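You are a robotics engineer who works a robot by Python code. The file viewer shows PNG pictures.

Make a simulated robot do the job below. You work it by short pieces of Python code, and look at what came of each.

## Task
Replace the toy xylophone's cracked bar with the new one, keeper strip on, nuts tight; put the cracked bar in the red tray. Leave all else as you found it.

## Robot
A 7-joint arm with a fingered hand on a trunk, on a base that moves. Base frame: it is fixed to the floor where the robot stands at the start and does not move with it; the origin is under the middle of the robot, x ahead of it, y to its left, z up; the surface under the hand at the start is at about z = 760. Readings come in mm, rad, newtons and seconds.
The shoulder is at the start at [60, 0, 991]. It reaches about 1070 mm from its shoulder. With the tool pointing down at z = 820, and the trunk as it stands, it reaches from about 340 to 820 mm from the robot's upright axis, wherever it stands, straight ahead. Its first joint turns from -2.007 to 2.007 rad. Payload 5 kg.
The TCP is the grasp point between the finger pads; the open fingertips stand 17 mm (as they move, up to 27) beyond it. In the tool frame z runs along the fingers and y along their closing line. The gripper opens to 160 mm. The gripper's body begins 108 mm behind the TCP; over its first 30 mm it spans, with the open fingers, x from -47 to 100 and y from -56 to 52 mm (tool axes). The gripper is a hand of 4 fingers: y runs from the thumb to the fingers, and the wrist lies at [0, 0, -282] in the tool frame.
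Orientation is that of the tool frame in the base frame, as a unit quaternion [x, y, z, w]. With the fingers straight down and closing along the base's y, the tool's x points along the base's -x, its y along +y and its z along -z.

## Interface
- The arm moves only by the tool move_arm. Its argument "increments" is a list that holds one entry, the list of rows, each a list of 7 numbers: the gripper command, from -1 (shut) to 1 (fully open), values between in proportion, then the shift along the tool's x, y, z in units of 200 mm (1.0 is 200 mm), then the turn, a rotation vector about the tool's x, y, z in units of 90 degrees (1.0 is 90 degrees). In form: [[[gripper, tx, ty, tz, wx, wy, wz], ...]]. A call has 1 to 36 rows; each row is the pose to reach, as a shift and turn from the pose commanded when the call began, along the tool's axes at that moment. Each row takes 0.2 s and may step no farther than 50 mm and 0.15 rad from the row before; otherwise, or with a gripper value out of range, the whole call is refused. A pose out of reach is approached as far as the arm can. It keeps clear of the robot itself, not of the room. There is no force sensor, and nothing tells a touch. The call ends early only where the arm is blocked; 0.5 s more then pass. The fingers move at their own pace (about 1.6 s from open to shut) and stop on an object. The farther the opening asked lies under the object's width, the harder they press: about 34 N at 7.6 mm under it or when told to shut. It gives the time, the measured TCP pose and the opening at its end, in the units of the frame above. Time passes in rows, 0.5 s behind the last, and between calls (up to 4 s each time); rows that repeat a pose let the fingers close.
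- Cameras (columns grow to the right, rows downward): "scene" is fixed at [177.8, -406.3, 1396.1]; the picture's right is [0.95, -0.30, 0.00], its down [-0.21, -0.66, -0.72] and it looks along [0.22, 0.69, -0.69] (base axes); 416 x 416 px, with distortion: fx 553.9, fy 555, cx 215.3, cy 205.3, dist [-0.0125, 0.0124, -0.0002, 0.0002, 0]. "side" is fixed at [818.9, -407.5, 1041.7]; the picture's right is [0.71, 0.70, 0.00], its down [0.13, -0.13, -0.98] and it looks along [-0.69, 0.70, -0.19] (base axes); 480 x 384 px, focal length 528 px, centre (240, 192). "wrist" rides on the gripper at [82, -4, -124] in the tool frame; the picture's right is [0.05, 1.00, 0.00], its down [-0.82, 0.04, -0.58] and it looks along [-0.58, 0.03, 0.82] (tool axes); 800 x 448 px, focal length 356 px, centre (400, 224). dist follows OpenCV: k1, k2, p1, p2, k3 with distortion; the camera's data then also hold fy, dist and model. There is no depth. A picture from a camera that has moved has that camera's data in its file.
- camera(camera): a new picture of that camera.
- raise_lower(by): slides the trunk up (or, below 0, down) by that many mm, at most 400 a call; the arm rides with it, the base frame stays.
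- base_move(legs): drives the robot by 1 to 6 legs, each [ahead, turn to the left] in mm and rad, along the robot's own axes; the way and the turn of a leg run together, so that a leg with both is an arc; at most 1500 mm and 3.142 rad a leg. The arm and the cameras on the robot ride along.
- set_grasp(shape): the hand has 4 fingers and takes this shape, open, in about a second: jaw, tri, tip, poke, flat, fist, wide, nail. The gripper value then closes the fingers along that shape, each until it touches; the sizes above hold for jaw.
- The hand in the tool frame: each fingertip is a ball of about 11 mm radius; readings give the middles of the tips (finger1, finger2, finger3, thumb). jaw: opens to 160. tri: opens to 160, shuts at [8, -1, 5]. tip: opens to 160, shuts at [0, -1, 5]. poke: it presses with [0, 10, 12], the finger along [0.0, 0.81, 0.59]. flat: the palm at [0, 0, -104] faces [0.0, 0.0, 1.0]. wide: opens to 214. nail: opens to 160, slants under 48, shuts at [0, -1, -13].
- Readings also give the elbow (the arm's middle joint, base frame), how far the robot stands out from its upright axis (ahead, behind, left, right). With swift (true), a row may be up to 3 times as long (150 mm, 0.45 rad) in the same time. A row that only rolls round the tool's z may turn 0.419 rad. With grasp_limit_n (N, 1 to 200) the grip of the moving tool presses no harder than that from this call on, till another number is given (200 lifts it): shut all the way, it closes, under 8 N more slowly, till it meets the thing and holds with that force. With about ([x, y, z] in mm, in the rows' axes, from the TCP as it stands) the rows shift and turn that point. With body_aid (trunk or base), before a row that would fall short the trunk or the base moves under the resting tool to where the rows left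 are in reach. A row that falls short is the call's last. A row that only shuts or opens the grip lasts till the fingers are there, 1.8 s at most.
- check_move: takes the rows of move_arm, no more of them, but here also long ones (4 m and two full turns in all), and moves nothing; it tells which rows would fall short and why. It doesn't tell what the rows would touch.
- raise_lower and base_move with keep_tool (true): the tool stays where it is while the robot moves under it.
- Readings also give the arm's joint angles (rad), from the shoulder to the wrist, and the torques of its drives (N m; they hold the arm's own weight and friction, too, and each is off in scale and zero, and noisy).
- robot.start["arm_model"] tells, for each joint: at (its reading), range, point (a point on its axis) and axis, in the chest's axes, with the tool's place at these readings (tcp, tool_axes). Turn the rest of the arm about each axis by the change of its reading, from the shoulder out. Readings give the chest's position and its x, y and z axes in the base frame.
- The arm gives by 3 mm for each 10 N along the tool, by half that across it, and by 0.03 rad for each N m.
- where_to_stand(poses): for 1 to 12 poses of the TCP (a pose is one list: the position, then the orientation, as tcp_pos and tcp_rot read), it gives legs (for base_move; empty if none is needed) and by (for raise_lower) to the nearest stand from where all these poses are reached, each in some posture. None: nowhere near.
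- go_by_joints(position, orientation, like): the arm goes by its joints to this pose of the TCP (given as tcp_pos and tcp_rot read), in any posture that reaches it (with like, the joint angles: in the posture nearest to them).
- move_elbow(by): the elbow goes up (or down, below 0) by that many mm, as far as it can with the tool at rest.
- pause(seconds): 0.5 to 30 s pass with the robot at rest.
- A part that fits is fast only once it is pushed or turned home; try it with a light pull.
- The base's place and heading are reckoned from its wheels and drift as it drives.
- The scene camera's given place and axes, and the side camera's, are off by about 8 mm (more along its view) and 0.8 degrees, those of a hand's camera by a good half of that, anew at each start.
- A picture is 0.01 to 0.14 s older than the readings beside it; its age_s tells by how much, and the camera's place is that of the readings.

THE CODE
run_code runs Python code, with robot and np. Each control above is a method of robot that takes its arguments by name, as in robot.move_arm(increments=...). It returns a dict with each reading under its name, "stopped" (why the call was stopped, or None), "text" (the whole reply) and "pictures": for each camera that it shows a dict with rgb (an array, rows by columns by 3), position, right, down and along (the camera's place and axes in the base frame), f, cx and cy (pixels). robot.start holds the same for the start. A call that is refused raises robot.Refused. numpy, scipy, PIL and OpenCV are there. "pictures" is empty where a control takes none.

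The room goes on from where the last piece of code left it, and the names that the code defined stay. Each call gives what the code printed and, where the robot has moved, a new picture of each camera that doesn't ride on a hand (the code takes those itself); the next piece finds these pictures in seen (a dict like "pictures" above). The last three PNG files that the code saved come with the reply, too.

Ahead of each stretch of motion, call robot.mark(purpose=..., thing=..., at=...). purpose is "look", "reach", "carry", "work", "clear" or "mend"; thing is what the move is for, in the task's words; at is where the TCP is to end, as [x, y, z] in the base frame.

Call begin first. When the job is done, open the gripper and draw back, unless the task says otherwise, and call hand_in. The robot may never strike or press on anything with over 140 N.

Request:
begin()

```text
The code runs in /workdir/runs/start0.
t: 0.0
tcp_pos: [540.5, 71.6, 1000.6]
tcp_rot: [0.0, 1.0, 0.0, 0.0]
gripper_width: 159.8
shape: jaw
fingertips: [[30.3, 89.5, 6.4], [-0.2, 89.2, 7.8], [-30.3, 89.5, 7.4], [-0.2, -92.3, 4.3]]
joint angles: [-0.007, 0.159, 0.159, 1.731, -0.457, 1.489, -1.831]
joint torques: [0.54, -16.3, 0.23, -10.05, 0.05, 0.17, 0.51]
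elbow: [159.7, 8.7, 1367.9]
trunk travel left (down, up): [-600.0, 390.0]
robot x, y, heading: [1.2, 6.1, -0.002]
stands out: [596.0, 302.0, 345.0, 345.0]
chest position: [-0.3, 0.3, 991.1]
chest axes: [[1.0, 0.0, 0.0], [0.0, 1.0, -0.0001], [0.0, 0.0001, 1.0]]
at 0 s; pictures: scene, side
```

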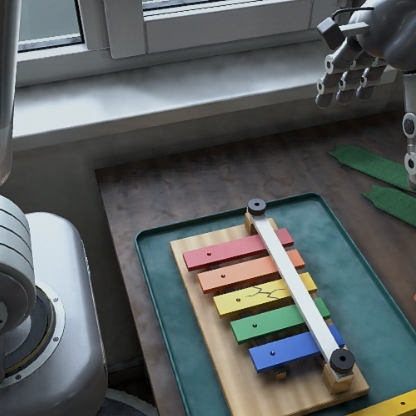

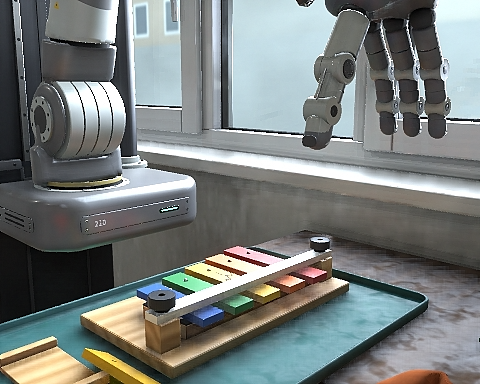

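```python
from PIL import Image
import json
print(robot.start.keys())
print(robot.start['arm_model'])
def save(p,name,s=2,crop=None):
    im=Image.fromarray(p['rgb'].astype(np.uint8))
    if crop: im=im.crop(crop)
    im=im.resize((int(im.width*s),int(im.height*s)),Image.LANCZOS); im.save(name)
r=robot.camera(camera='wrist'); print(r['text']); w0=r['pictures']['wrist']
print({k:v for k,v in w0.items() if k!='rgb'})
sc0=robot.start['pictures']['scene']; sd0=robot.start['pictures']['side']
print({k:v for k,v in sc0.items() if k!='rgb'})
print({k:v for k,v in sd0.items() if k!='rgb'})
save(w0,'w.png',2); save(sc0,'sc.png',3); save(sd0,'sd.png',3)
```

```text
dict_keys(['stopped', 'text', 't', 'tcp_pos', 'tcp_rot', 'gripper_width', 'shape', 'fingertips', 'joint angles', 'joint torques', 'elbow', 'trunk travel left (down, up)', 'robot x, y, heading', 'stands out', 'chest position', 'chest axes', 'pictures', 'arm_model'])
{'at': [-0.00611, 0.15917, 0.15848, 1.73084, -0.4578, 1.48842, -1.83155], 'range': [[-1.95477, 1.95477], [-0.31416, 2.70526], [-2.56563, 2.56563], [0.03491, 2.56563], [-2.86234, 2.86234], [-2.86234, 2.86234], [-3.00197, 3.00197]], 'point': [[60.0, -0.1, -99.9], [60.0, -0.1, 0.1], [78.4, 0.0, 114.7], [159.8, 6.8, 375.9], [289.9, 28.2, 374.2], [540.2, 71.3, 290.8], [540.2, 71.4, 220.8]], 'axis': [[0.0, 0.0001, -1.0], [-0.0062, 1.0, 0.0001], [0.1585, 0.0009, 0.9874], [-0.1619, 0.9865, 0.0251], [0.9363, 0.1616, -0.3119], [0.2233, 0.8367, -0.5], [0.0, 0.0002, -1.0]], 'slides': [False, False, False, False, False, False, False], 'tcp': [540.2, 71.4, 9.1], 'tool_axes': [[-1.0, 0.0, 0.0], [0.0, 1.0, 0.0002], [0.0, 0.0002, -1.0]]}
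taken
{'position': array([ 458.5,   68.3, 1124.2]), 'right': array([-5.230e-02,  9.987e-01, -2.000e-04]), 'down': array([0.8156, 0.0429, 0.5769]), 'along': array([ 0.5761,  0.03  , -0.8168]), 'f': 355.5, 'cx': 400.0, 'cy': 224.0, 'age_s': 0.03}
{'position': array([ 177.8, -406.3, 1396.1]), 'right': array([ 0.9534, -0.3017,  0.    ]), 'down': array([-0.2094, -0.6617, -0.7199]), 'along': array([ 0.2172,  0.6863, -0.6941]), 'f': 553.9, 'cx': 215.3, 'cy': 205.3, 'fy': 555.0, 'dist': array([-0.0125,  0.0124, -0.0002,  0.0002,  0.    ]), 'model': 'radial', 'age_s': 0.053}
{'position': array([ 818.9, -407.5, 1041.7]), 'right': array([0.7127, 0.7014, 0.    ]), 'down': array([ 0.13  , -0.1321, -0.9827]), 'along': array([-0.6893,  0.7004, -0.1854]), 'f': 527.5, 'cx': 240.0, 'cy': 192.0, 'age_s': 0.079}
at 0 s; pictures: w.png, sc.png, sd.png
```

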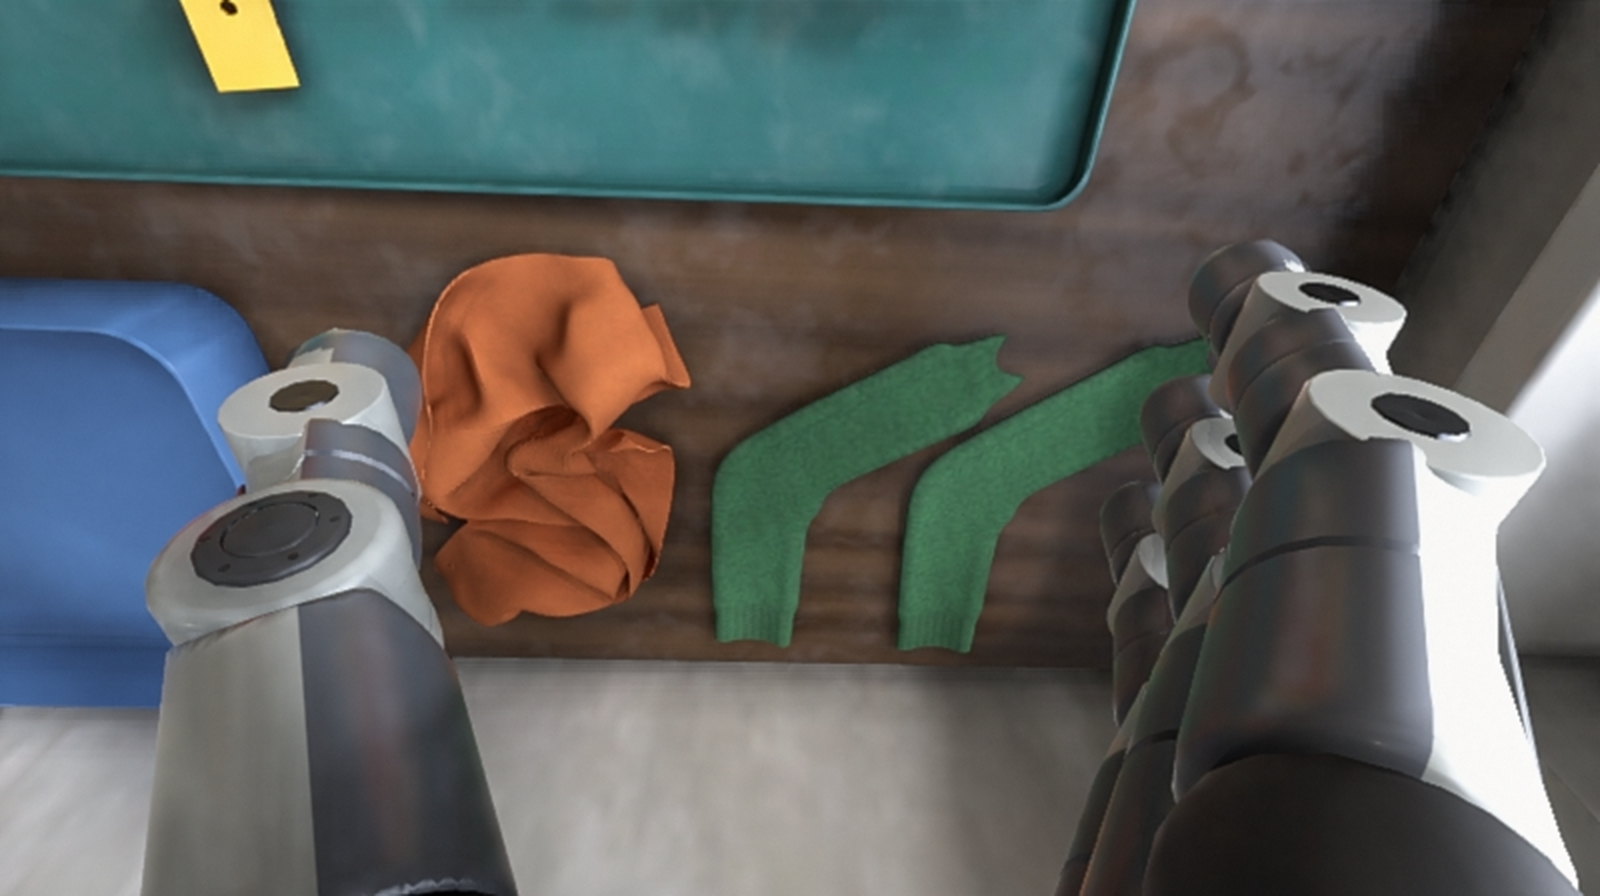

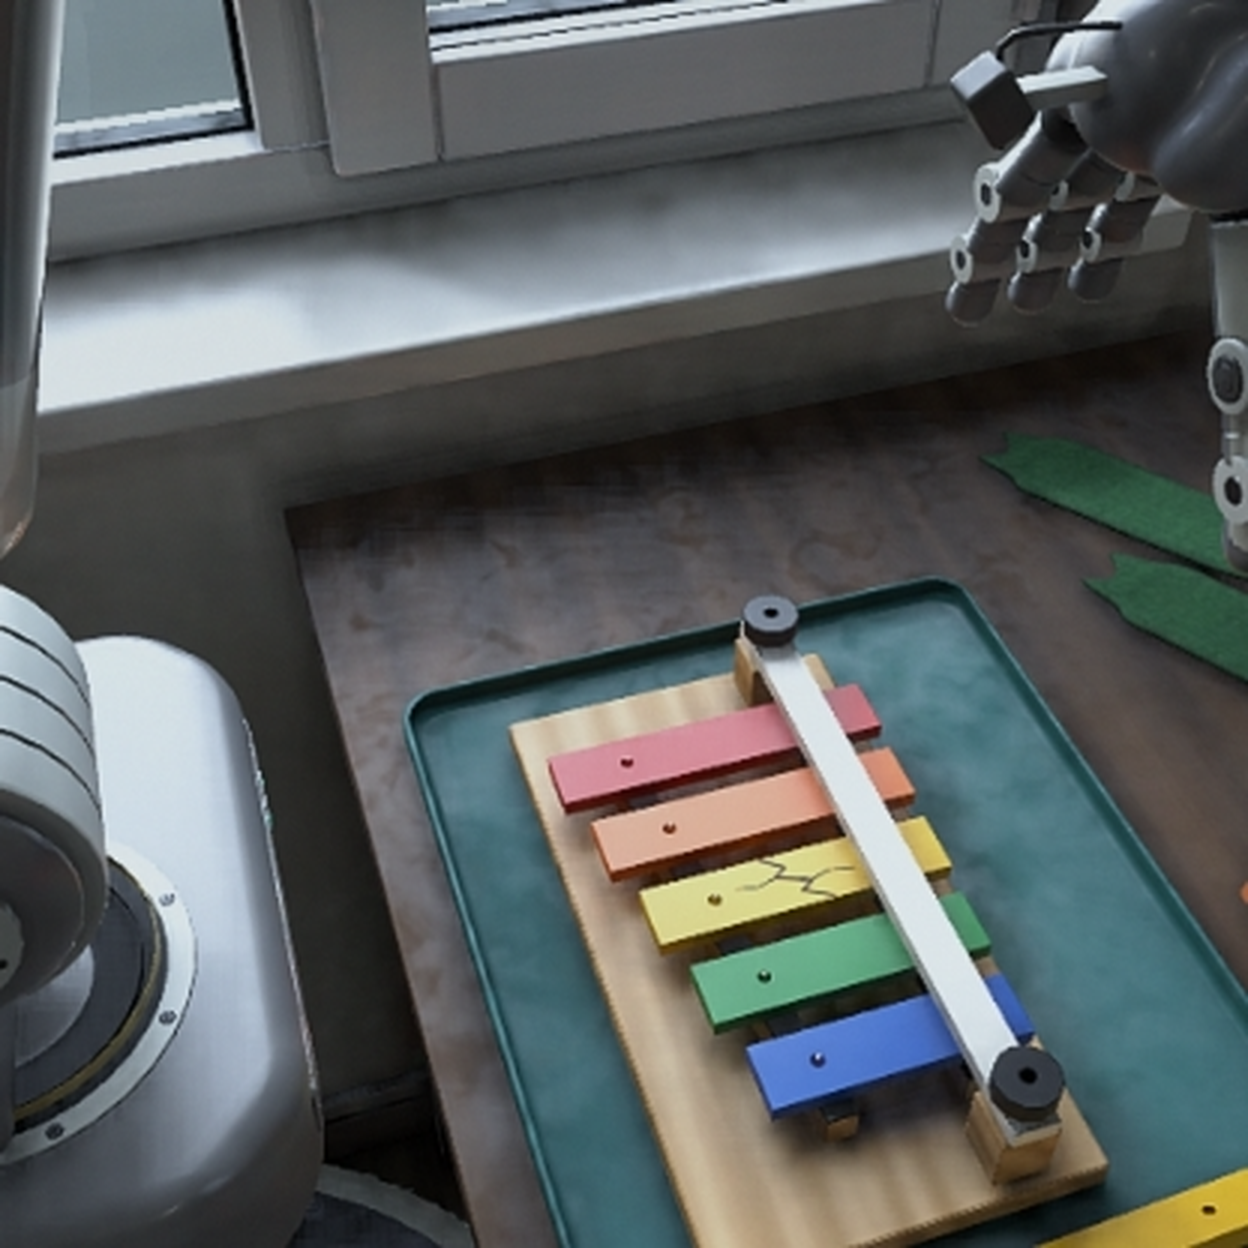

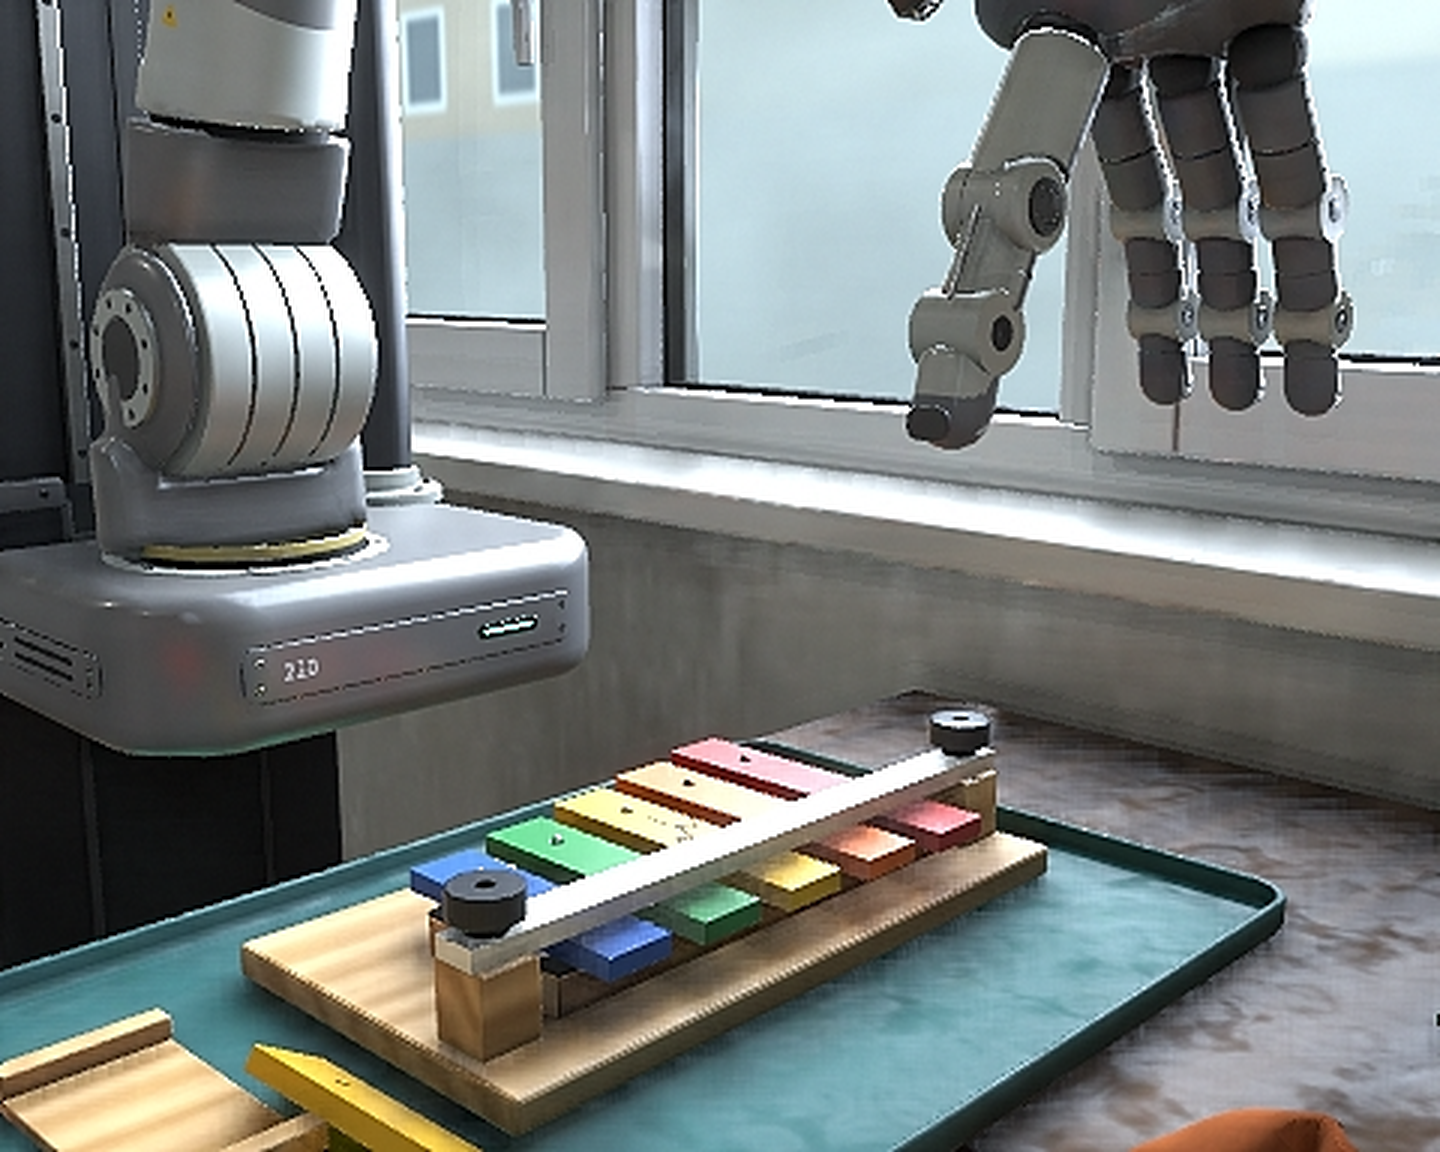

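```python
import cv2
from scipy.spatial.transform import Rotation as Rot
def ray(p,u,v):
    fy=p.get('fy',p['f'])
    x=(u-p['cx'])/p['f']; y=(v-p['cy'])/fy
    if 'dist' in p and p['dist'] is not None:
        K=np.array([[p['f'],0,p['cx']],[0,fy,p['cy']],[0,0,1.]])
        x,y=cv2.undistortPoints(np.array([[[u,v]]],float),K,np.array(p['dist'],float))[0,0]
    d=np.array(p['right'])*x+np.array(p['down'])*y+np.array(p['along'])
    return np.array(p['position'],float),d/np.linalg.norm(d)
def onz(p,u,v,z):
    o,d=ray(p,u,v); return o+d*(z-o[2])/d[2]
def tri(*obs):
    A=np.zeros((3,3));b=np.zeros(3);rs=[]
    for p,u,v in obs:
        o,d=ray(p,u,v);M=np.eye(3)-np.outer(d,d);A+=M;b+=M@o;rs.append((o,M))
    X=np.linalg.solve(A,b)
    return X,[round(float(np.linalg.norm(M@(X-o))),1) for o,M in rs]
def proj(p,X):
    X=np.array(X,float)-p['position']
    c=np.array([X@p['right'],X@p['down'],X@p['along']])
    x,y=c[0]/c[2],c[1]/c[2]
    if 'dist' in p and p['dist'] is not None:
        k1,k2,p1,p2,k3=p['dist']; r2=x*x+y*y; q=1+k1*r2+k2*r2*r2+k3*r2**3
        x,y=x*q+2*p1*x*y+p2*(r2+2*x*x), y*q+p1*(r2+2*y*y)+2*p2*x*y
    return np.array([p['cx']+p['f']*x,p['cy']+p.get('fy',p['f'])*y])
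from PIL import ImageDraw
def zoom(p,name,box,s=6,grid=10,pts=None,gamma=1.0):
    a=p['rgb'].astype(np.float32)
    if gamma!=1.0: a=255*(a/255)**gamma
    im=Image.fromarray(a.astype(np.uint8)).crop(box)
    im=im.resize((int(im.width*s),int(im.height*s)),Image.BICUBIC)
    d=ImageDraw.Draw(im)
    if grid:
        for u in range((box[0]//grid+1)*grid,box[2],grid):
            x=(u-box[0]+.5)*s; d.line([x,0,x,8],fill=(255,255,0)); d.text((x+2,8),str(u),fill=(255,255,0))
        for v in range((box[1]//grid+1)*grid,box[3],grid):
            y=(v-box[1]+.5)*s; d.line([0,y,8,y],fill=(255,255,0)); d.text((10,y-4),str(v),fill=(255,255,0))
    if pts is not None:
        for q in pts:
            u,v=proj(p,q) if len(q)==3 else q
            x=(u-box[0]+.5)*s;y=(v-box[1]+.5)*s
            d.line([x-5,y,x+5,y],fill=(255,0,255));d.line([x,y-5,x,y+5],fill=(255,0,255))
    im.save(name)
np.set_printoptions(precision=1,suppress=True)
f=lambda a,b:(a/3-.5,b/3-.5)
for n,a,b in [('nutfar',(770,612),(960,717)),('nutnear',(1027,1075),(486,884)),('pinred',(627,762),(744,758)),('pinor',(669,828),(688,783)),('piny',(714,899),(627,810)),('ping',(764,975),(557,839)),('base corner',(1108,1163),(523,1104)),('basecorner far',(511,727),(0,0))]:
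    print(n,tri((sc0,*f(*a)),(sd0,*f(*b))))
zoom(sd0,'a.png',(0,260,240,384),6)
zoom(sc0,'b.png',(230,290,416,416),7)
zoom(sd0,'c.png',(240,220,380,320),9)
```

```text
nutfar (array([416.3, 139.9, 843.8]), [11.6, 11.6])
nutnear (array([ 418.9, -123.6,  842.2]), [12.0, 12.0])
pinred (array([328.1,  93.1, 816.2]), [12.2, 12.2])
pinor (array([334.6,  50.4, 815.7]), [12.3, 12.3])
piny (array([341. ,   8. , 815.3]), [12.5, 12.5])
ping (array([347.5, -35.4, 815.8]), [12.3, 12.3])
base corner (array([ 455.7, -140.3,  785.3]), [12.8, 12.8])
basecorner far (array([ 223. , -169.2, 1136.8]), [3.0, 3.0])
at 0 s; pictures: a.png, b.png, c.png
```

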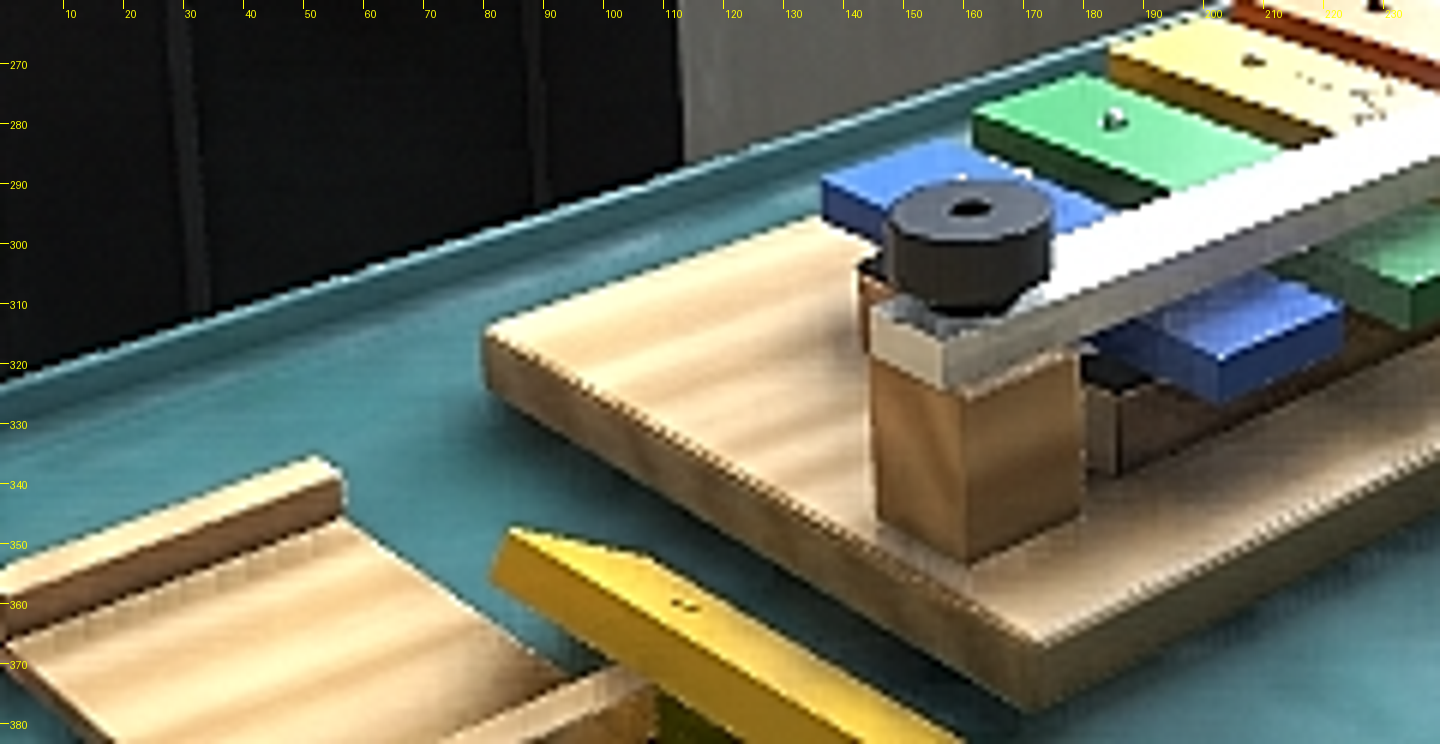

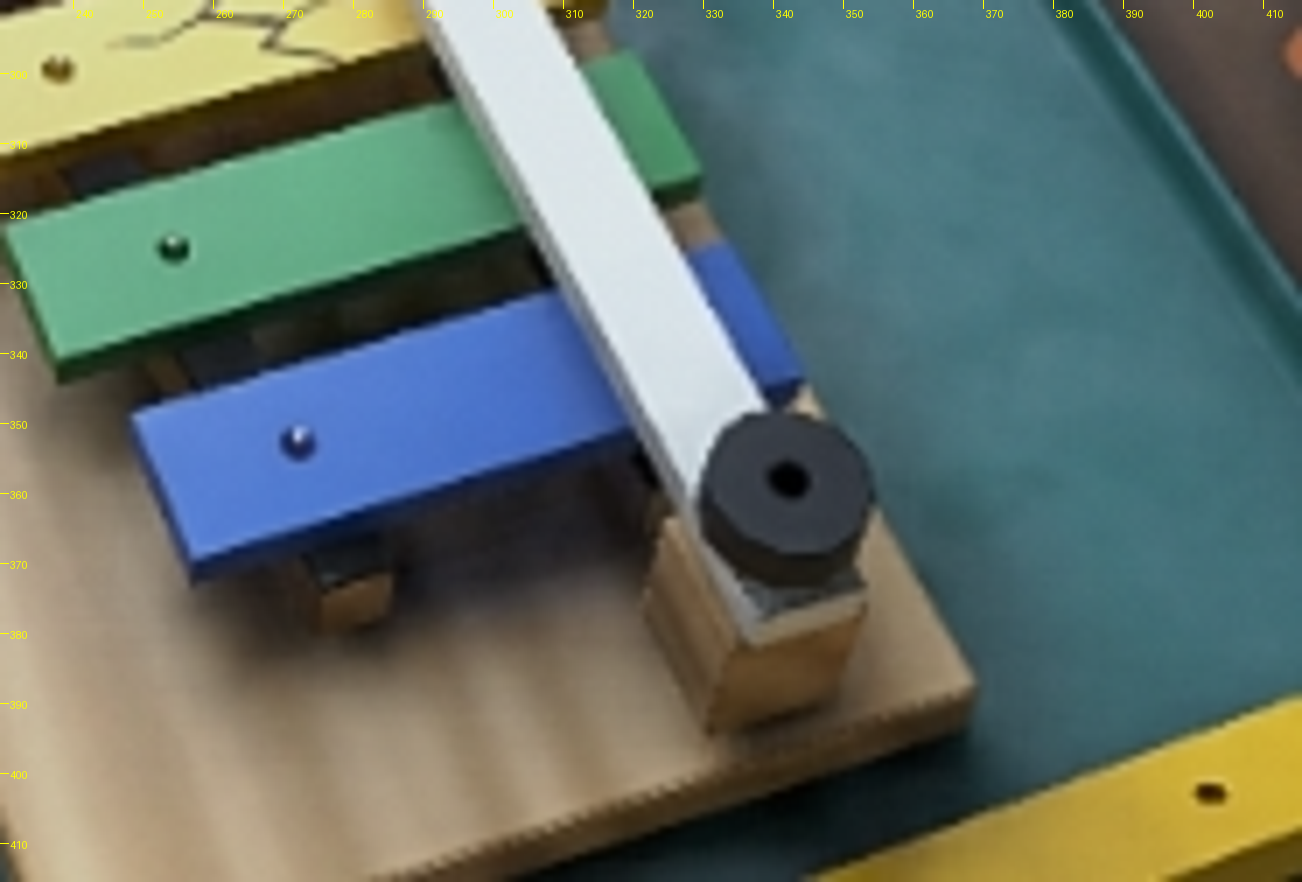

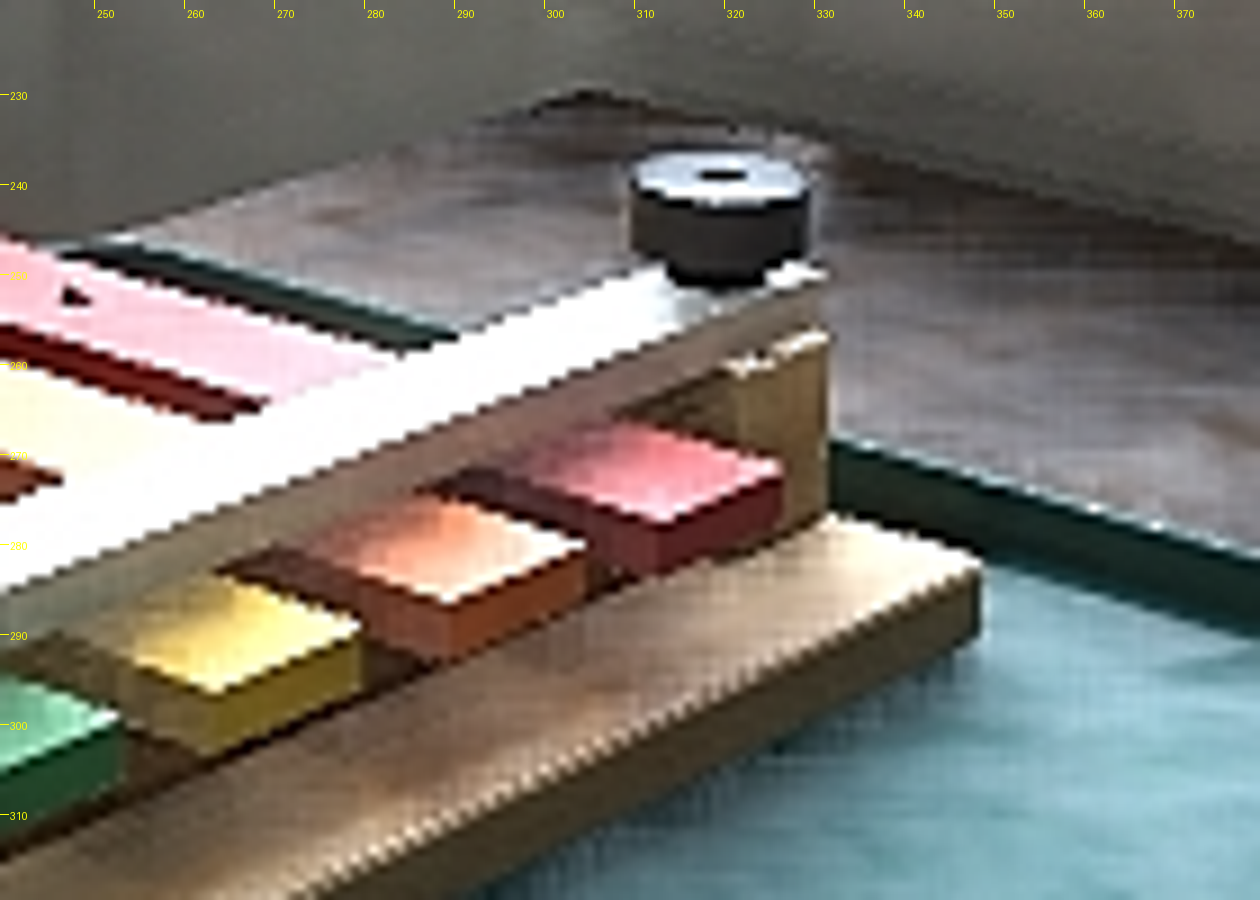

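```python
R0=Rot.from_quat([0,1,0,0])
def Ry(deg): return R0*Rot.from_rotvec([0,0,np.radians(deg)])   # tool down, rolled about tool z (cw from above)
S={'p':np.array(robot.start['tcp_pos'],float),'R':R0,'g':1.0,'last':robot.start}
LOG=[]
def gw(w): return float(np.clip(w/80.-1,-1,1))
def mkrows(poses):
    p0,Rc=S['p'],S['R']; rows=[]
    for p,R,g in poses:
        t=Rc.inv().apply(np.array(p,float)-p0)/200
        w=(Rc.inv()*R).as_rotvec()/(np.pi/2)
        rows.append([float(g),*map(float,t),*map(float,w)])
    return rows
def yaw_of(R):
    return np.degrees((R0.inv()*R).as_rotvec()[2])
def brief(r):
    R=Rot.from_quat(r['tcp_rot']); e=(S['R'].inv()*R).as_rotvec()
    print('t',r['t'],'stop',r['stopped'],'pos',r['tcp_pos'],'err',np.round(np.array(r['tcp_pos'])-S['p'],1),'rot err deg',np.round(np.degrees(e),2).tolist(),'w',r['gripper_width'])
    print('   q',r['joint angles'],'tau',r['joint torques'],'tips',r['fingertips'])
def run(poses,**kw):
    r=robot.move_arm(increments=[mkrows(poses)],**kw)
    S['p']=np.array(poses[-1][0],float);S['R']=poses[-1][1];S['g']=poses[-1][2];S['last']=r
    LOG.append((S['p'].copy(),S['R'],{k:v for k,v in r.items() if k!='pictures'}))
    brief(r)
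    if r['stopped']: print(r['text'])
    return r
def ease(n):
    s=np.arange(1,n+1)/n
    if n<4: return s
    a=0.25; v=1/(1-a)
    return np.where(s<a,v*s*s/(2*a),np.where(s>1-a,1-v*(1-s)**2/(2*a),v*(s-a/2)))
def line(p1,R1=None,g=None,p0=None,Ra=None,g0=None,step=40,astep=0.14,n=None,roll=None):
    p0=S['p'] if p0 is None else np.array(p0,float); Ra=S['R'] if Ra is None else Ra
    g0=S['g'] if g0 is None else g0; g=g0 if g is None else g
    p1=np.array(p1,float)
    rv=np.array([0,0,np.radians(roll)]) if roll is not None else ((Ra.inv()*R1).as_rotvec() if R1 is not None else np.zeros(3))
    if n is None:
        m=max(np.linalg.norm(p1-p0)/step,np.linalg.norm(rv)/astep,1e-6)
        n=int(np.ceil(m)) if m<=3 else int(np.ceil(m/0.75))
    return [(p0+(p1-p0)*s,Ra*Rot.from_rotvec(rv*s),g0+(g-g0)*s) for s in ease(n)]
PICS={}
def snap(name,cam='wrist'):
    r=robot.camera(camera=cam); p=r['pictures'][cam]
    p['tcp']=np.array(S['last']['tcp_pos']);p['rot']=Rot.from_quat(S['last']['tcp_rot']);p['cp']=S['p'].copy();p['cR']=S['R'];p['tips']=S['last']['fingertips']
    PICS[name]=p; return p
w0['tcp']=np.array(robot.start['tcp_pos']);w0['rot']=R0;w0['cp']=S['p'].copy();w0['cR']=R0;PICS['w0']=w0
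P=line([450,-30,990],Ry(90))
print(robot.check_move(increments=[mkrows(P)])['text'])
robot.mark(purpose='reach',thing='near nut',at=[419,-123,840])
r=run(P); print(r['text'])
w1=snap('w1'); save(w1,'w.png',2)
```

```text
every row is in reach
fingertips at the last pose, as now bent (base frame): [[540.0, 0.0, 982.0], [540.0, -30.0, 982.0], [540.0, -60.0, 982.0], [358.0, -30.0, 985.0]]
t 3.4 stop None pos [449.1, -29.5, 990.1] err [-0.9  0.5  0.1] rot err deg [-0.16, 0.16, -0.16] w 159.8
   q [0.091, -0.075, 0.01, 2.023, -0.4, 1.41, -0.483] tau [0.24, -10.46, 0.08, -10.3, -0.07, 0.15, 0.47] tips [[29.5, 90.0, 6.6], [-0.2, 89.2, 7.8], [-30.5, 90.2, 6.3], [-0.2, -92.3, 4.3]]
t: 3.4
tcp_pos: [449.1, -29.5, 990.1]
tcp_rot: [0.706, 0.708, 0.002, 0.0]
gripper_width: 159.8
shape: jaw
fingertips: [[29.5, 90.0, 6.6], [-0.2, 89.2, 7.8], [-30.5, 90.2, 6.3], [-0.2, -92.3, 4.3]]
joint angles: [0.091, -0.075, 0.01, 2.023, -0.4, 1.41, -0.483]
joint torques: [0.24, -10.46, 0.08, -10.3, -0.07, 0.15, 0.47]
elbow: [69.7, 0.7, 1382.7]
joints allow a turn about the tool's z of: [3.491, -2.443]
trunk travel left (down, up): [-600.0, 390.0]
robot x, y, heading: [1.2, 6.1, -0.002]
stands out: [552.0, 302.0, 345.0, 345.0]
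chest position: [-0.4, 0.3, 991.1]
chest axes: [[1.0, 0.0, 0.0001], [0.0, 1.0, -0.0001], [-0.0001, 0.0001, 1.0]]
at 3 s; pictures: scene, side, w.png
```

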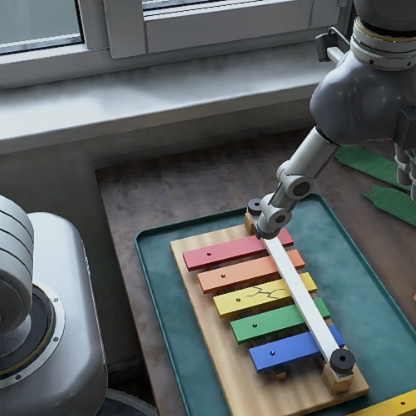

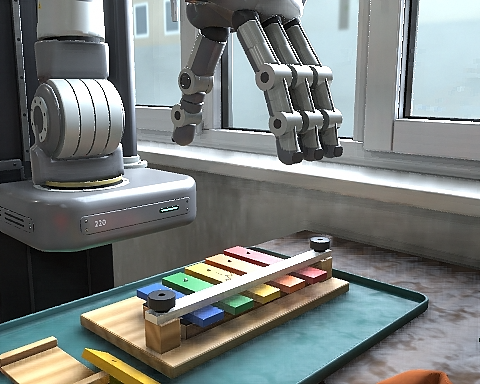

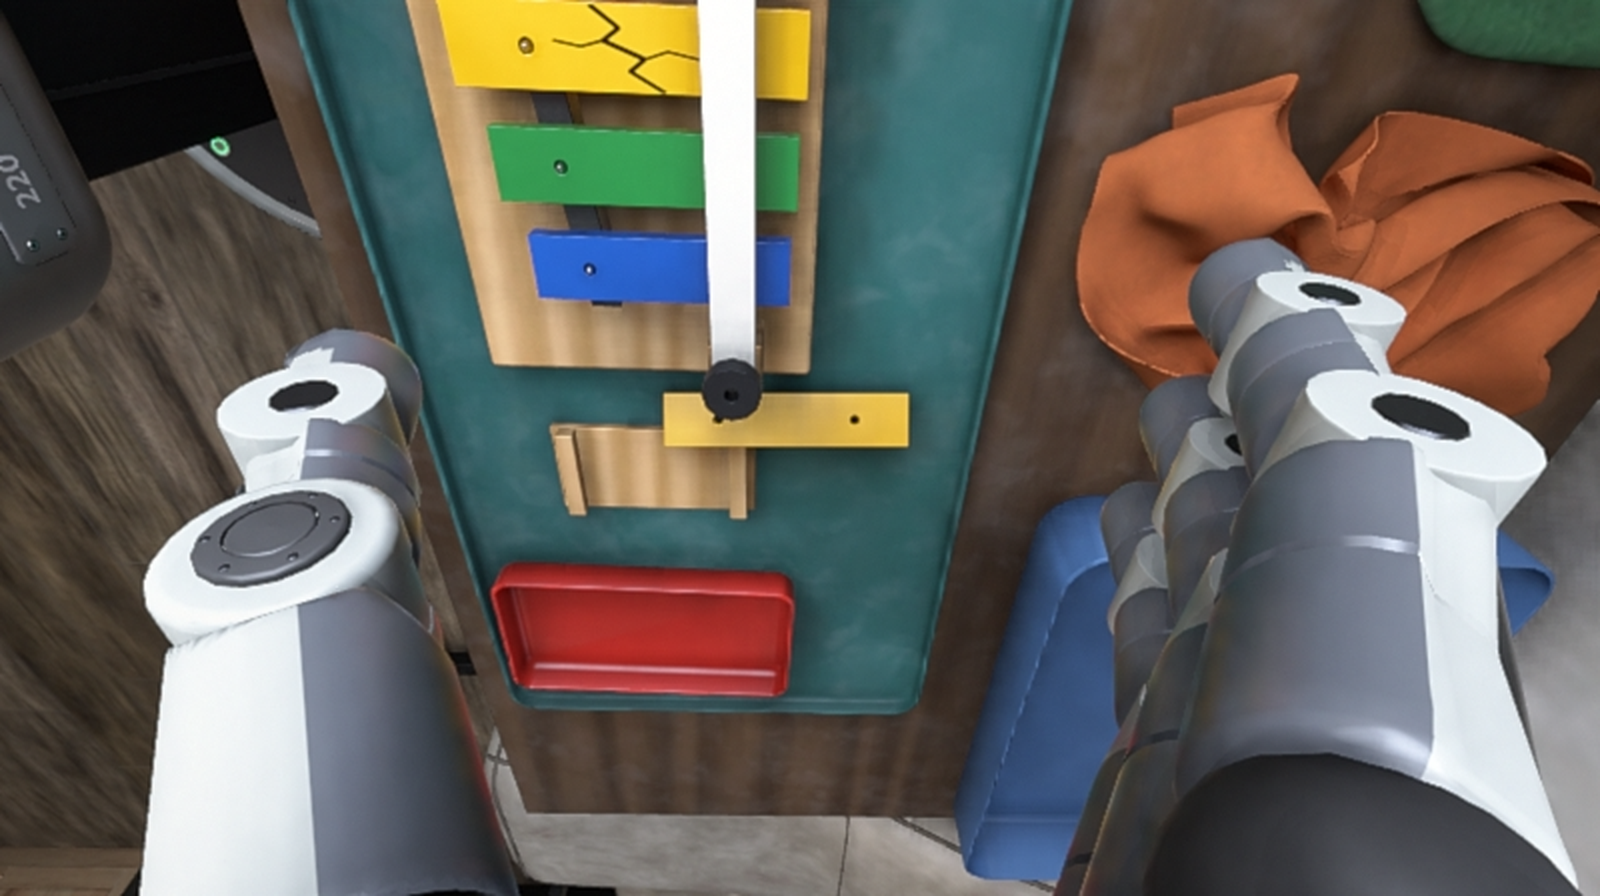

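```python
sc1=seen['scene'];sd1=seen['side']
zoom(w1,'a.png',(230,150,480,370),5)
zoom(w1,'b.png',(200,0,430,170),6)
zoom(w0,'c.png',(60,0,200,70),8)
```

```text
at 3 s; pictures: a.png, b.png, c.png
```

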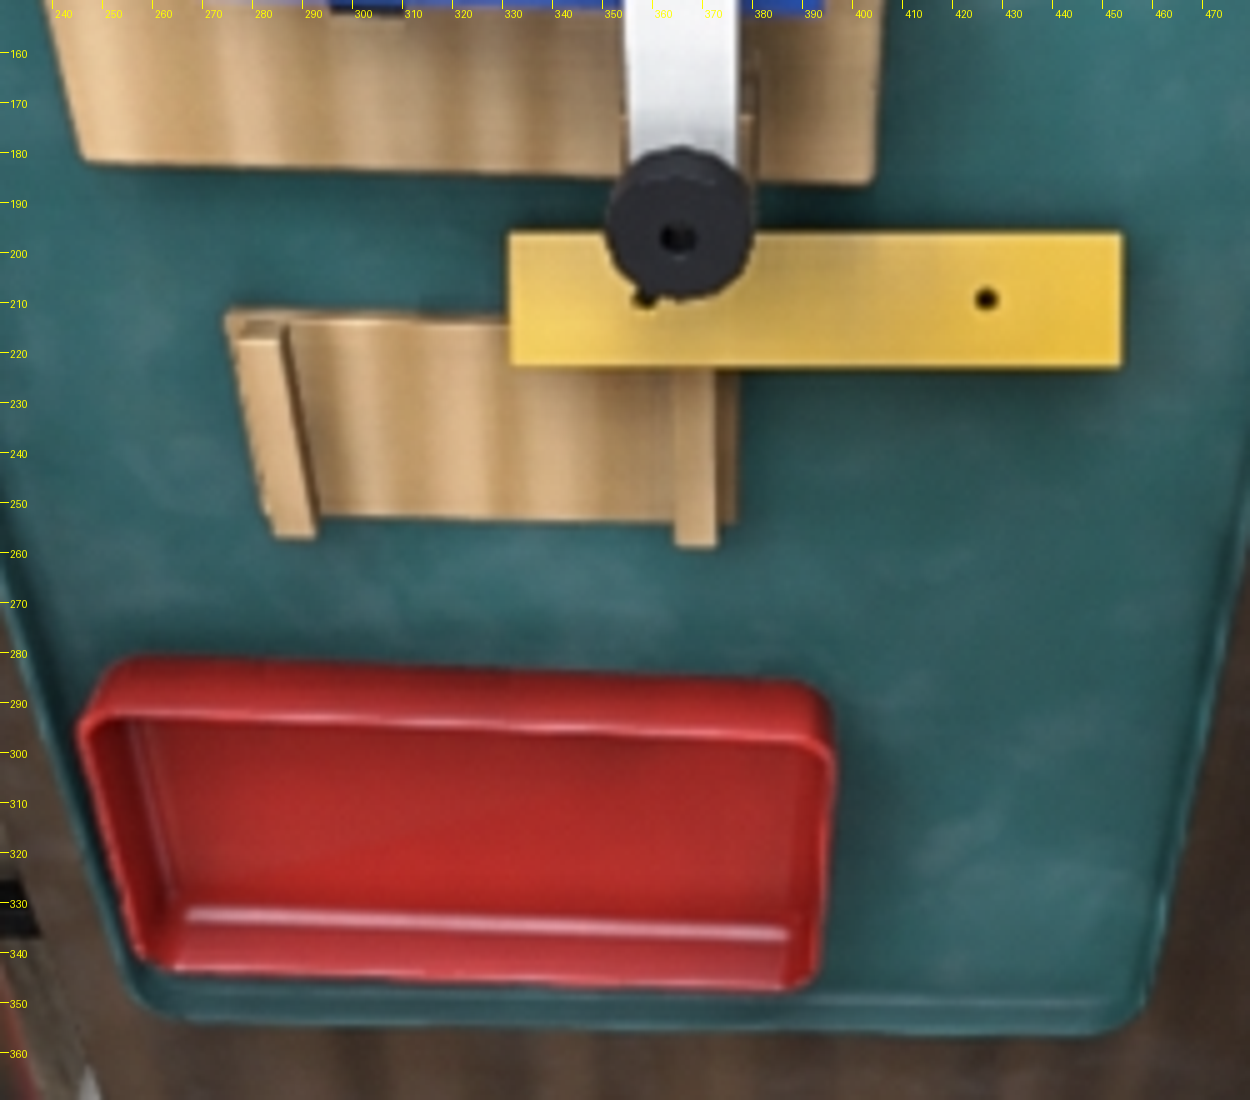

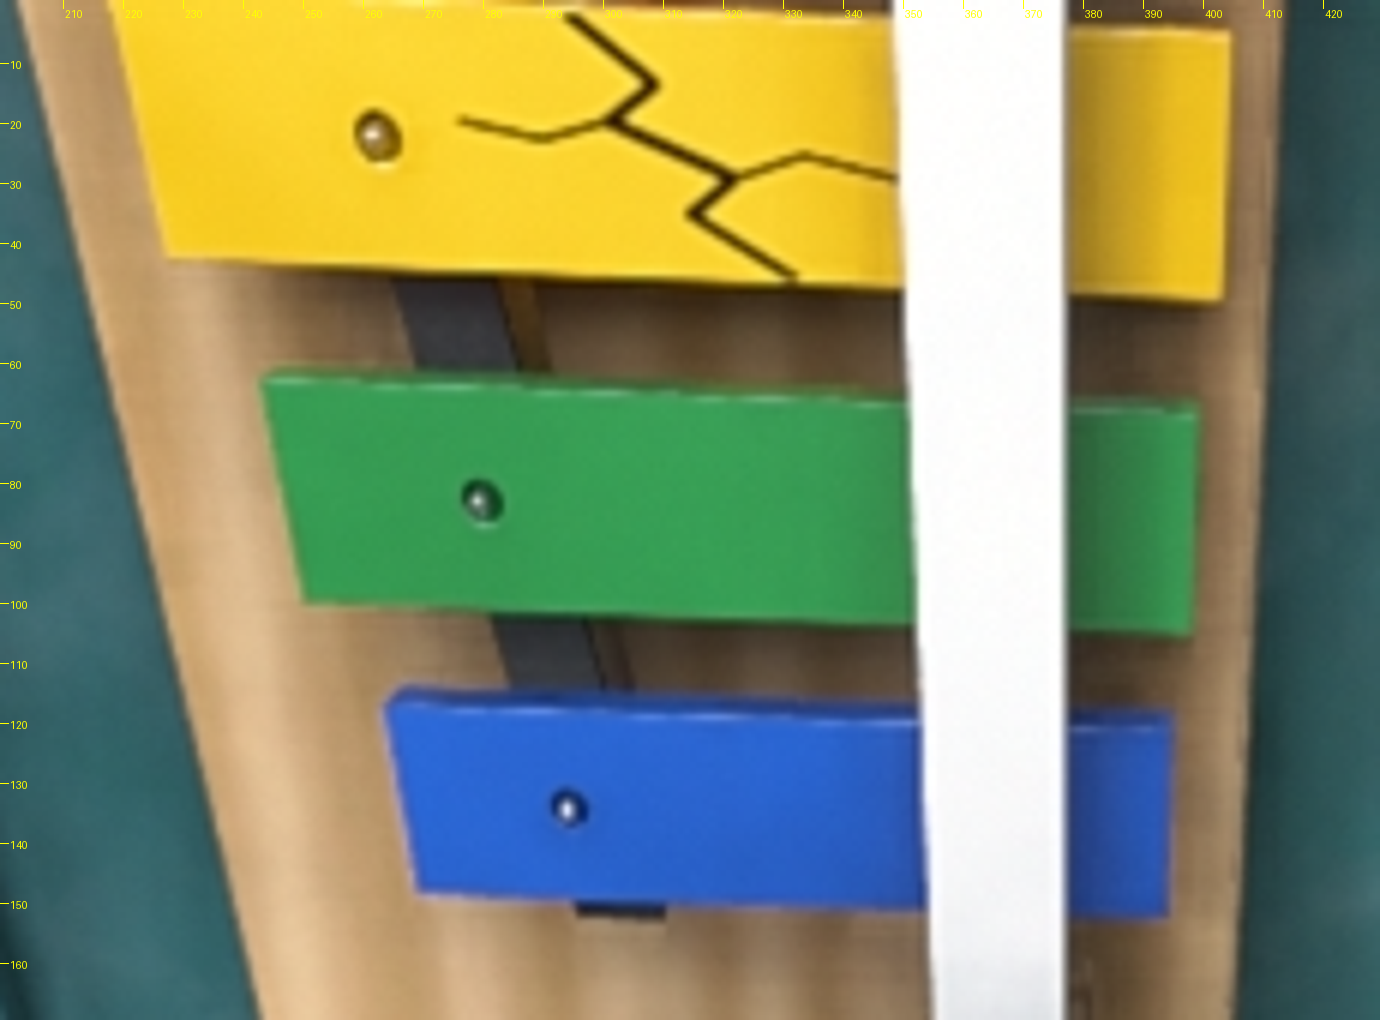

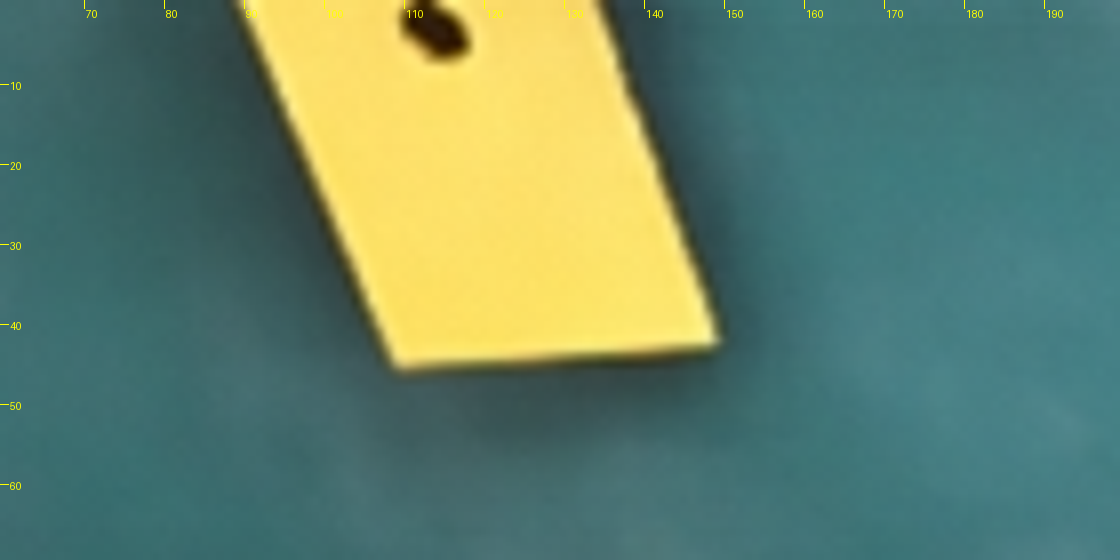

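```python
from scipy.optimize import least_squares
PICS['sc0']=sc0;PICS['sd0']=sd0;PICS['sc1']=sc1;PICS['sd1']=sd1
OBS=[]
def add(pic,box,s,d,sig=0.6):
    for k,(x,y) in d.items(): OBS.append((pic,k,box[0]+x/s-.5,box[1]+y/s-.5,sig))
add('sc0',(230,290),7,dict(nutN=(789,480),pinB=(298,441),pinG=(173,247),pinY=(57,69),nh_p=(1211,793),Bmm=(192,563),Bmp=(132,414),Bpm=(803,378),Bpp=(722,243),Gmp=(6,228),Gmm=(56,364),Gpm=(700,176),Gpp=(633,53),base_pm=(975,685)))
add('sd0',(0,260),6,dict(nutN=(970,208),pinG=(1114,119),pinY=(1253,60),Bmm=(822,180),Bpm=(1220,362),Bpp=(1342,308),Bmp=(945,138),Gmm=(972,113),Gmp=(1085,73),Gpm=(1412,287),base_pm=(1038,643),base_mm=(484,330),nh_m=(685,604),n_mm=(512,528),n_mp=(648,553),Ymm=(1108,50)))
add('sd0',(240,220),9,dict(nutF=(722,175),Ypm=(215,692),Ypp=(360,622),base_pp=(982,565),Gpp=(122,714),tab=(590,92)))
add('sc0',(0,0),3,dict(nutF=(770,612),Ypm=(951,865),Ypp=(921,816),Ymm=(661,943),tab=(286,510),base_pp=(817,654)),sig=0.8)
add('w1',(230,150),5,dict(nutN=(679,237),n_mp=(508,232),n_mm=(511,365),n_pp=(1123,233),n_pm=(1121,367),nh_m=(645,297),nh_p=(986,299),base_mm=(83,160),base_pm=(874,184)))
add('w1',(200,0),6,dict(pinY=(378,136),pinG=(481,500),pinB=(568,808),Bmp=(385,705),Bmm=(416,891),Bpp=(1173,728),Bpm=(1169,918),Gmp=(261,379),Gmm=(304,603),Gpp=(1198,411),Gpm=(1191,635),Ymm=(167,258),Ypp=(1231,34),Ypm=(1223,300)))
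add('w0',(60,0),8,dict(n_pm=(396,369),n_pp=(720,344),nh_p=(435,32)))
def camtype(n): return 'sc' if n.startswith('sc') else 'sd' if n.startswith('sd') else 'w'
CAL={'sc':np.zeros(6),'sd':np.zeros(6),'w':np.zeros(6)}
PERR={}
def corr(p,c,e=None):
    M=np.array([p['right'],p['down'],p['along']],float).T
    U,_,Vt=np.linalg.svd(M);M=U@Vt
    pos=np.array(p['position'],float)+M@c[:3]; M=M@Rot.from_rotvec(np.radians(c[3:])).as_matrix()
    if e is not None:
        Re=Rot.from_rotvec(np.radians(e[3:])).as_matrix(); pos=p['tcp']+Re@(pos-p['tcp'])+e[:3]; M=Re@M
    q=dict(p);q['position']=pos;q['right'],q['down'],q['along']=M.T; return q
def C(n): return corr(PICS[n],CAL[camtype(n)],PERR.get(n))
PT={}
SAMEZ=[['Bmm','Bmp','Bpm','Bpp','Gmm','Gmp','Gpm','Gpp','Ymm','Ypm','Ypp'],['base_mm','base_pm','base_pp'],['nutN','nutF']]
EXTRA=[]
def BA(verbose=True,pe=(0.3,0.1)):
    names=sorted({o[1] for o in OBS}); 
    names=[n for n in names if len({o[0] for o in OBS if o[1]==n})>=2]
    obs=[o for o in OBS if o[1] in names]
    wp=sorted({o[0] for o in obs if camtype(o[0])=='w'})
    X0=[PT[n] if n in PT else tri(*[(C(o[0]),o[2],o[3]) for o in obs if o[1]==n])[0] for n in names]
    x0=np.concatenate([CAL['sc'],CAL['sd'],CAL['w'],np.zeros(6*len(wp)),np.ravel(X0)])
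    k=18+6*len(wp)
    def unpack(x):
        cal={'sc':x[:6],'sd':x[6:12],'w':x[12:18]}
        er={n:x[18+6*i:24+6*i] for i,n in enumerate(wp)}
        P={n:x[k+3*i:k+3*i+3] for i,n in enumerate(names)}
        return cal,er,P
    pics={o[0] for o in obs}
    def res(x):
        cal,er,P=unpack(x)
        cams={n:corr(PICS[n],cal[camtype(n)],er.get(n)) for n in pics}
        r=[(proj(cams[o[0]],P[o[1]])-o[2:4])/o[4] for o in obs]
        r+= [cal['sc']/[8,8,14,.8,.8,.8],cal['sd']/[8,8,14,.8,.8,.8],cal['w']/[4,4,6,.5,.5,.5]]
        r+= [e/([pe[0]]*3+[pe[1]]*3) for e in er.values()]
        for g in SAMEZ:
            z=np.array([P[n][2] for n in g if n in P]); r.append((z-z.mean())/0.3)
        for fn in EXTRA: r.append(np.atleast_1d(fn(cal,er,P,cams)))
        return np.concatenate(r)
    s=least_squares(res,x0,loss='soft_l1',f_scale=2,x_scale='jac')
    cal,er,P=unpack(s.x); CAL.update(cal);PERR.update(er);PT.update(P)
    cov=np.linalg.inv(s.jac.T@s.jac); sd=np.sqrt(np.diag(cov))
    if verbose:
        for i,c in enumerate(['sc','sd','w']): print(c,np.round(CAL[c],2).tolist(),'sd',np.round(sd[6*i:6*i+6],2).tolist())
        for i,n in enumerate(names): print(n,P[n],sd[k+3*i:k+3*i+3])
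        rr=res(s.x)[:2*len(obs)].reshape(-1,2)
        print('rms',np.sqrt((rr**2).mean()),[(o[0],o[1],np.round(a*o[4],1).tolist()) for o,a in zip(obs,rr) if np.abs(a).max()>2])
BA()
```

```text
sc [-1.13, -9.44, 9.43, 0.32, 0.32, -0.25] sd [5.23, 5.16, 10.28, 0.31, 0.39, 0.34]
sd [2.5, 5.29, -11.3, -0.78, -0.07, -0.07] sd [4.06, 5.39, 9.97, 0.19, 0.36, 0.18]
w [1.34, -0.43, -1.01, -0.06, 0.34, 0.29] sd [2.29, 2.91, 3.75, 0.3, 0.33, 0.32]
Bmm [334.5 -85.4 804.4] [2.3 2.8 6.5]
Bmp [334.7 -56.  804.6] [2.2 2.3 6.5]
Bpm [450.3 -84.2 804.4] [1.3 2.6 6.5]
Bpp [449.4 -54.3 804.4] [1.2 2.2 6.5]
Gmm [325.5 -42.2 804.4] [2.3 2.2 6.5]
Gmp [325.6 -12.5 804.6] [2.3 1.8 6.5]
Gpm [451.8 -40.2 804.5] [1.2 2.  6.5]
Gpp [451.3 -10.4 804.5] [1.1 1.6 6.5]
Ymm [316.4   1.7 804.5] [2.4 1.7 6.5]
Ypm [453.8   3.7 804.5] [1.1 1.4 6.5]
Ypp [452.9  33.5 804.6] [1.1 1.2 6.5]
base_mm [ 294.4 -136.9  777. ] [3.  3.6 6.9]
base_pm [ 462.9 -134.2  777.1] [1.5 3.4 6.8]
base_pp [458.8 171.  777. ] [1.6 2.7 6.9]
n_mm [ 383.7 -180.6  784.9] [2.  4.2 6.8]
n_mp [ 382.2 -154.9  770. ] [1.9 3.8 7. ]
n_pm [ 522.3 -177.7  781.1] [ 5.4 17.2 24.4]
n_pp [ 519.6 -147.1  772.6] [ 5.1 14.7 24.4]
nh_m [ 413.1 -166.5  777.1] [1.8 3.9 6.8]
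nh_p [ 490.6 -163.5  776.9] [1.9 3.9 6.9]
nutF [421.7 153.2 833.8] [1.6 2.4 6.1]
nutN [ 425.2 -116.3  833.8] [1.5 3.1 6.1]
pinB [359.8 -70.2 805.9] [1.9 2.5 6.5]
pinG [353.  -26.5 805.8] [1.9 1.9 6.5]
pinY [346.3  17.1 805.6] [2.  1.4 6.5]
tab [210.1 397.2 756.9] [5.1 7.2 7.5]
rms 0.3226106549324039 []
at 3 s; pictures: none, as the robot has not moved
```

```python
robot.mark(purpose='reach',thing='near nut',at=[425,-116,835])
r=robot.set_grasp(shape='tip'); S['last']=r; brief(r)
P=line([432,-95,925],Ry(185),g=gw(110))
print(robot.check_move(increments=[mkrows(P)])['text'])
r=run(P)
w2=snap('w2'); save(w2,'w.png',2)
```

```text
t 4.3 stop None pos [449.4, -29.4, 990.0] err [-0.6  0.6  0. ] rot err deg [-0.08, 0.08, -0.16] w 159.8
   q [0.089, -0.073, 0.012, 2.023, -0.4, 1.41, -0.485] tau [0.62, -10.96, -0.24, -9.92, 0.03, 0.04, 0.51] tips [[29.7, 121.8, -11.8], [-0.2, 89.2, 7.8], [-30.2, 121.6, -12.7], [0.8, -93.3, 4.5]]
every row is in reach
fingertips at the last pose, as now bent (base frame): [[451.0, -219.0, 936.0], [424.0, -185.0, 917.0], [391.0, -214.0, 936.0], [440.0, -2.0, 920.0]]
t 8.0 stop None pos [431.2, -94.7, 924.5] err [-0.8  0.3 -0.5] rot err deg [0.22, -0.12, 0.04] w 106.6
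   q [0.218, -0.03, -0.033, 2.152, -0.326, 1.197, 1.079] tau [0.49, -11.65, -0.31, -9.51, -0.16, 0.14, 0.46] tips [[29.7, 121.8, -11.8], [0.1, 64.7, 5.8], [-30.2, 121.6, -12.7], [0.1, -67.9, 3.8]]
at 8 s; pictures: scene, side, w.png
```

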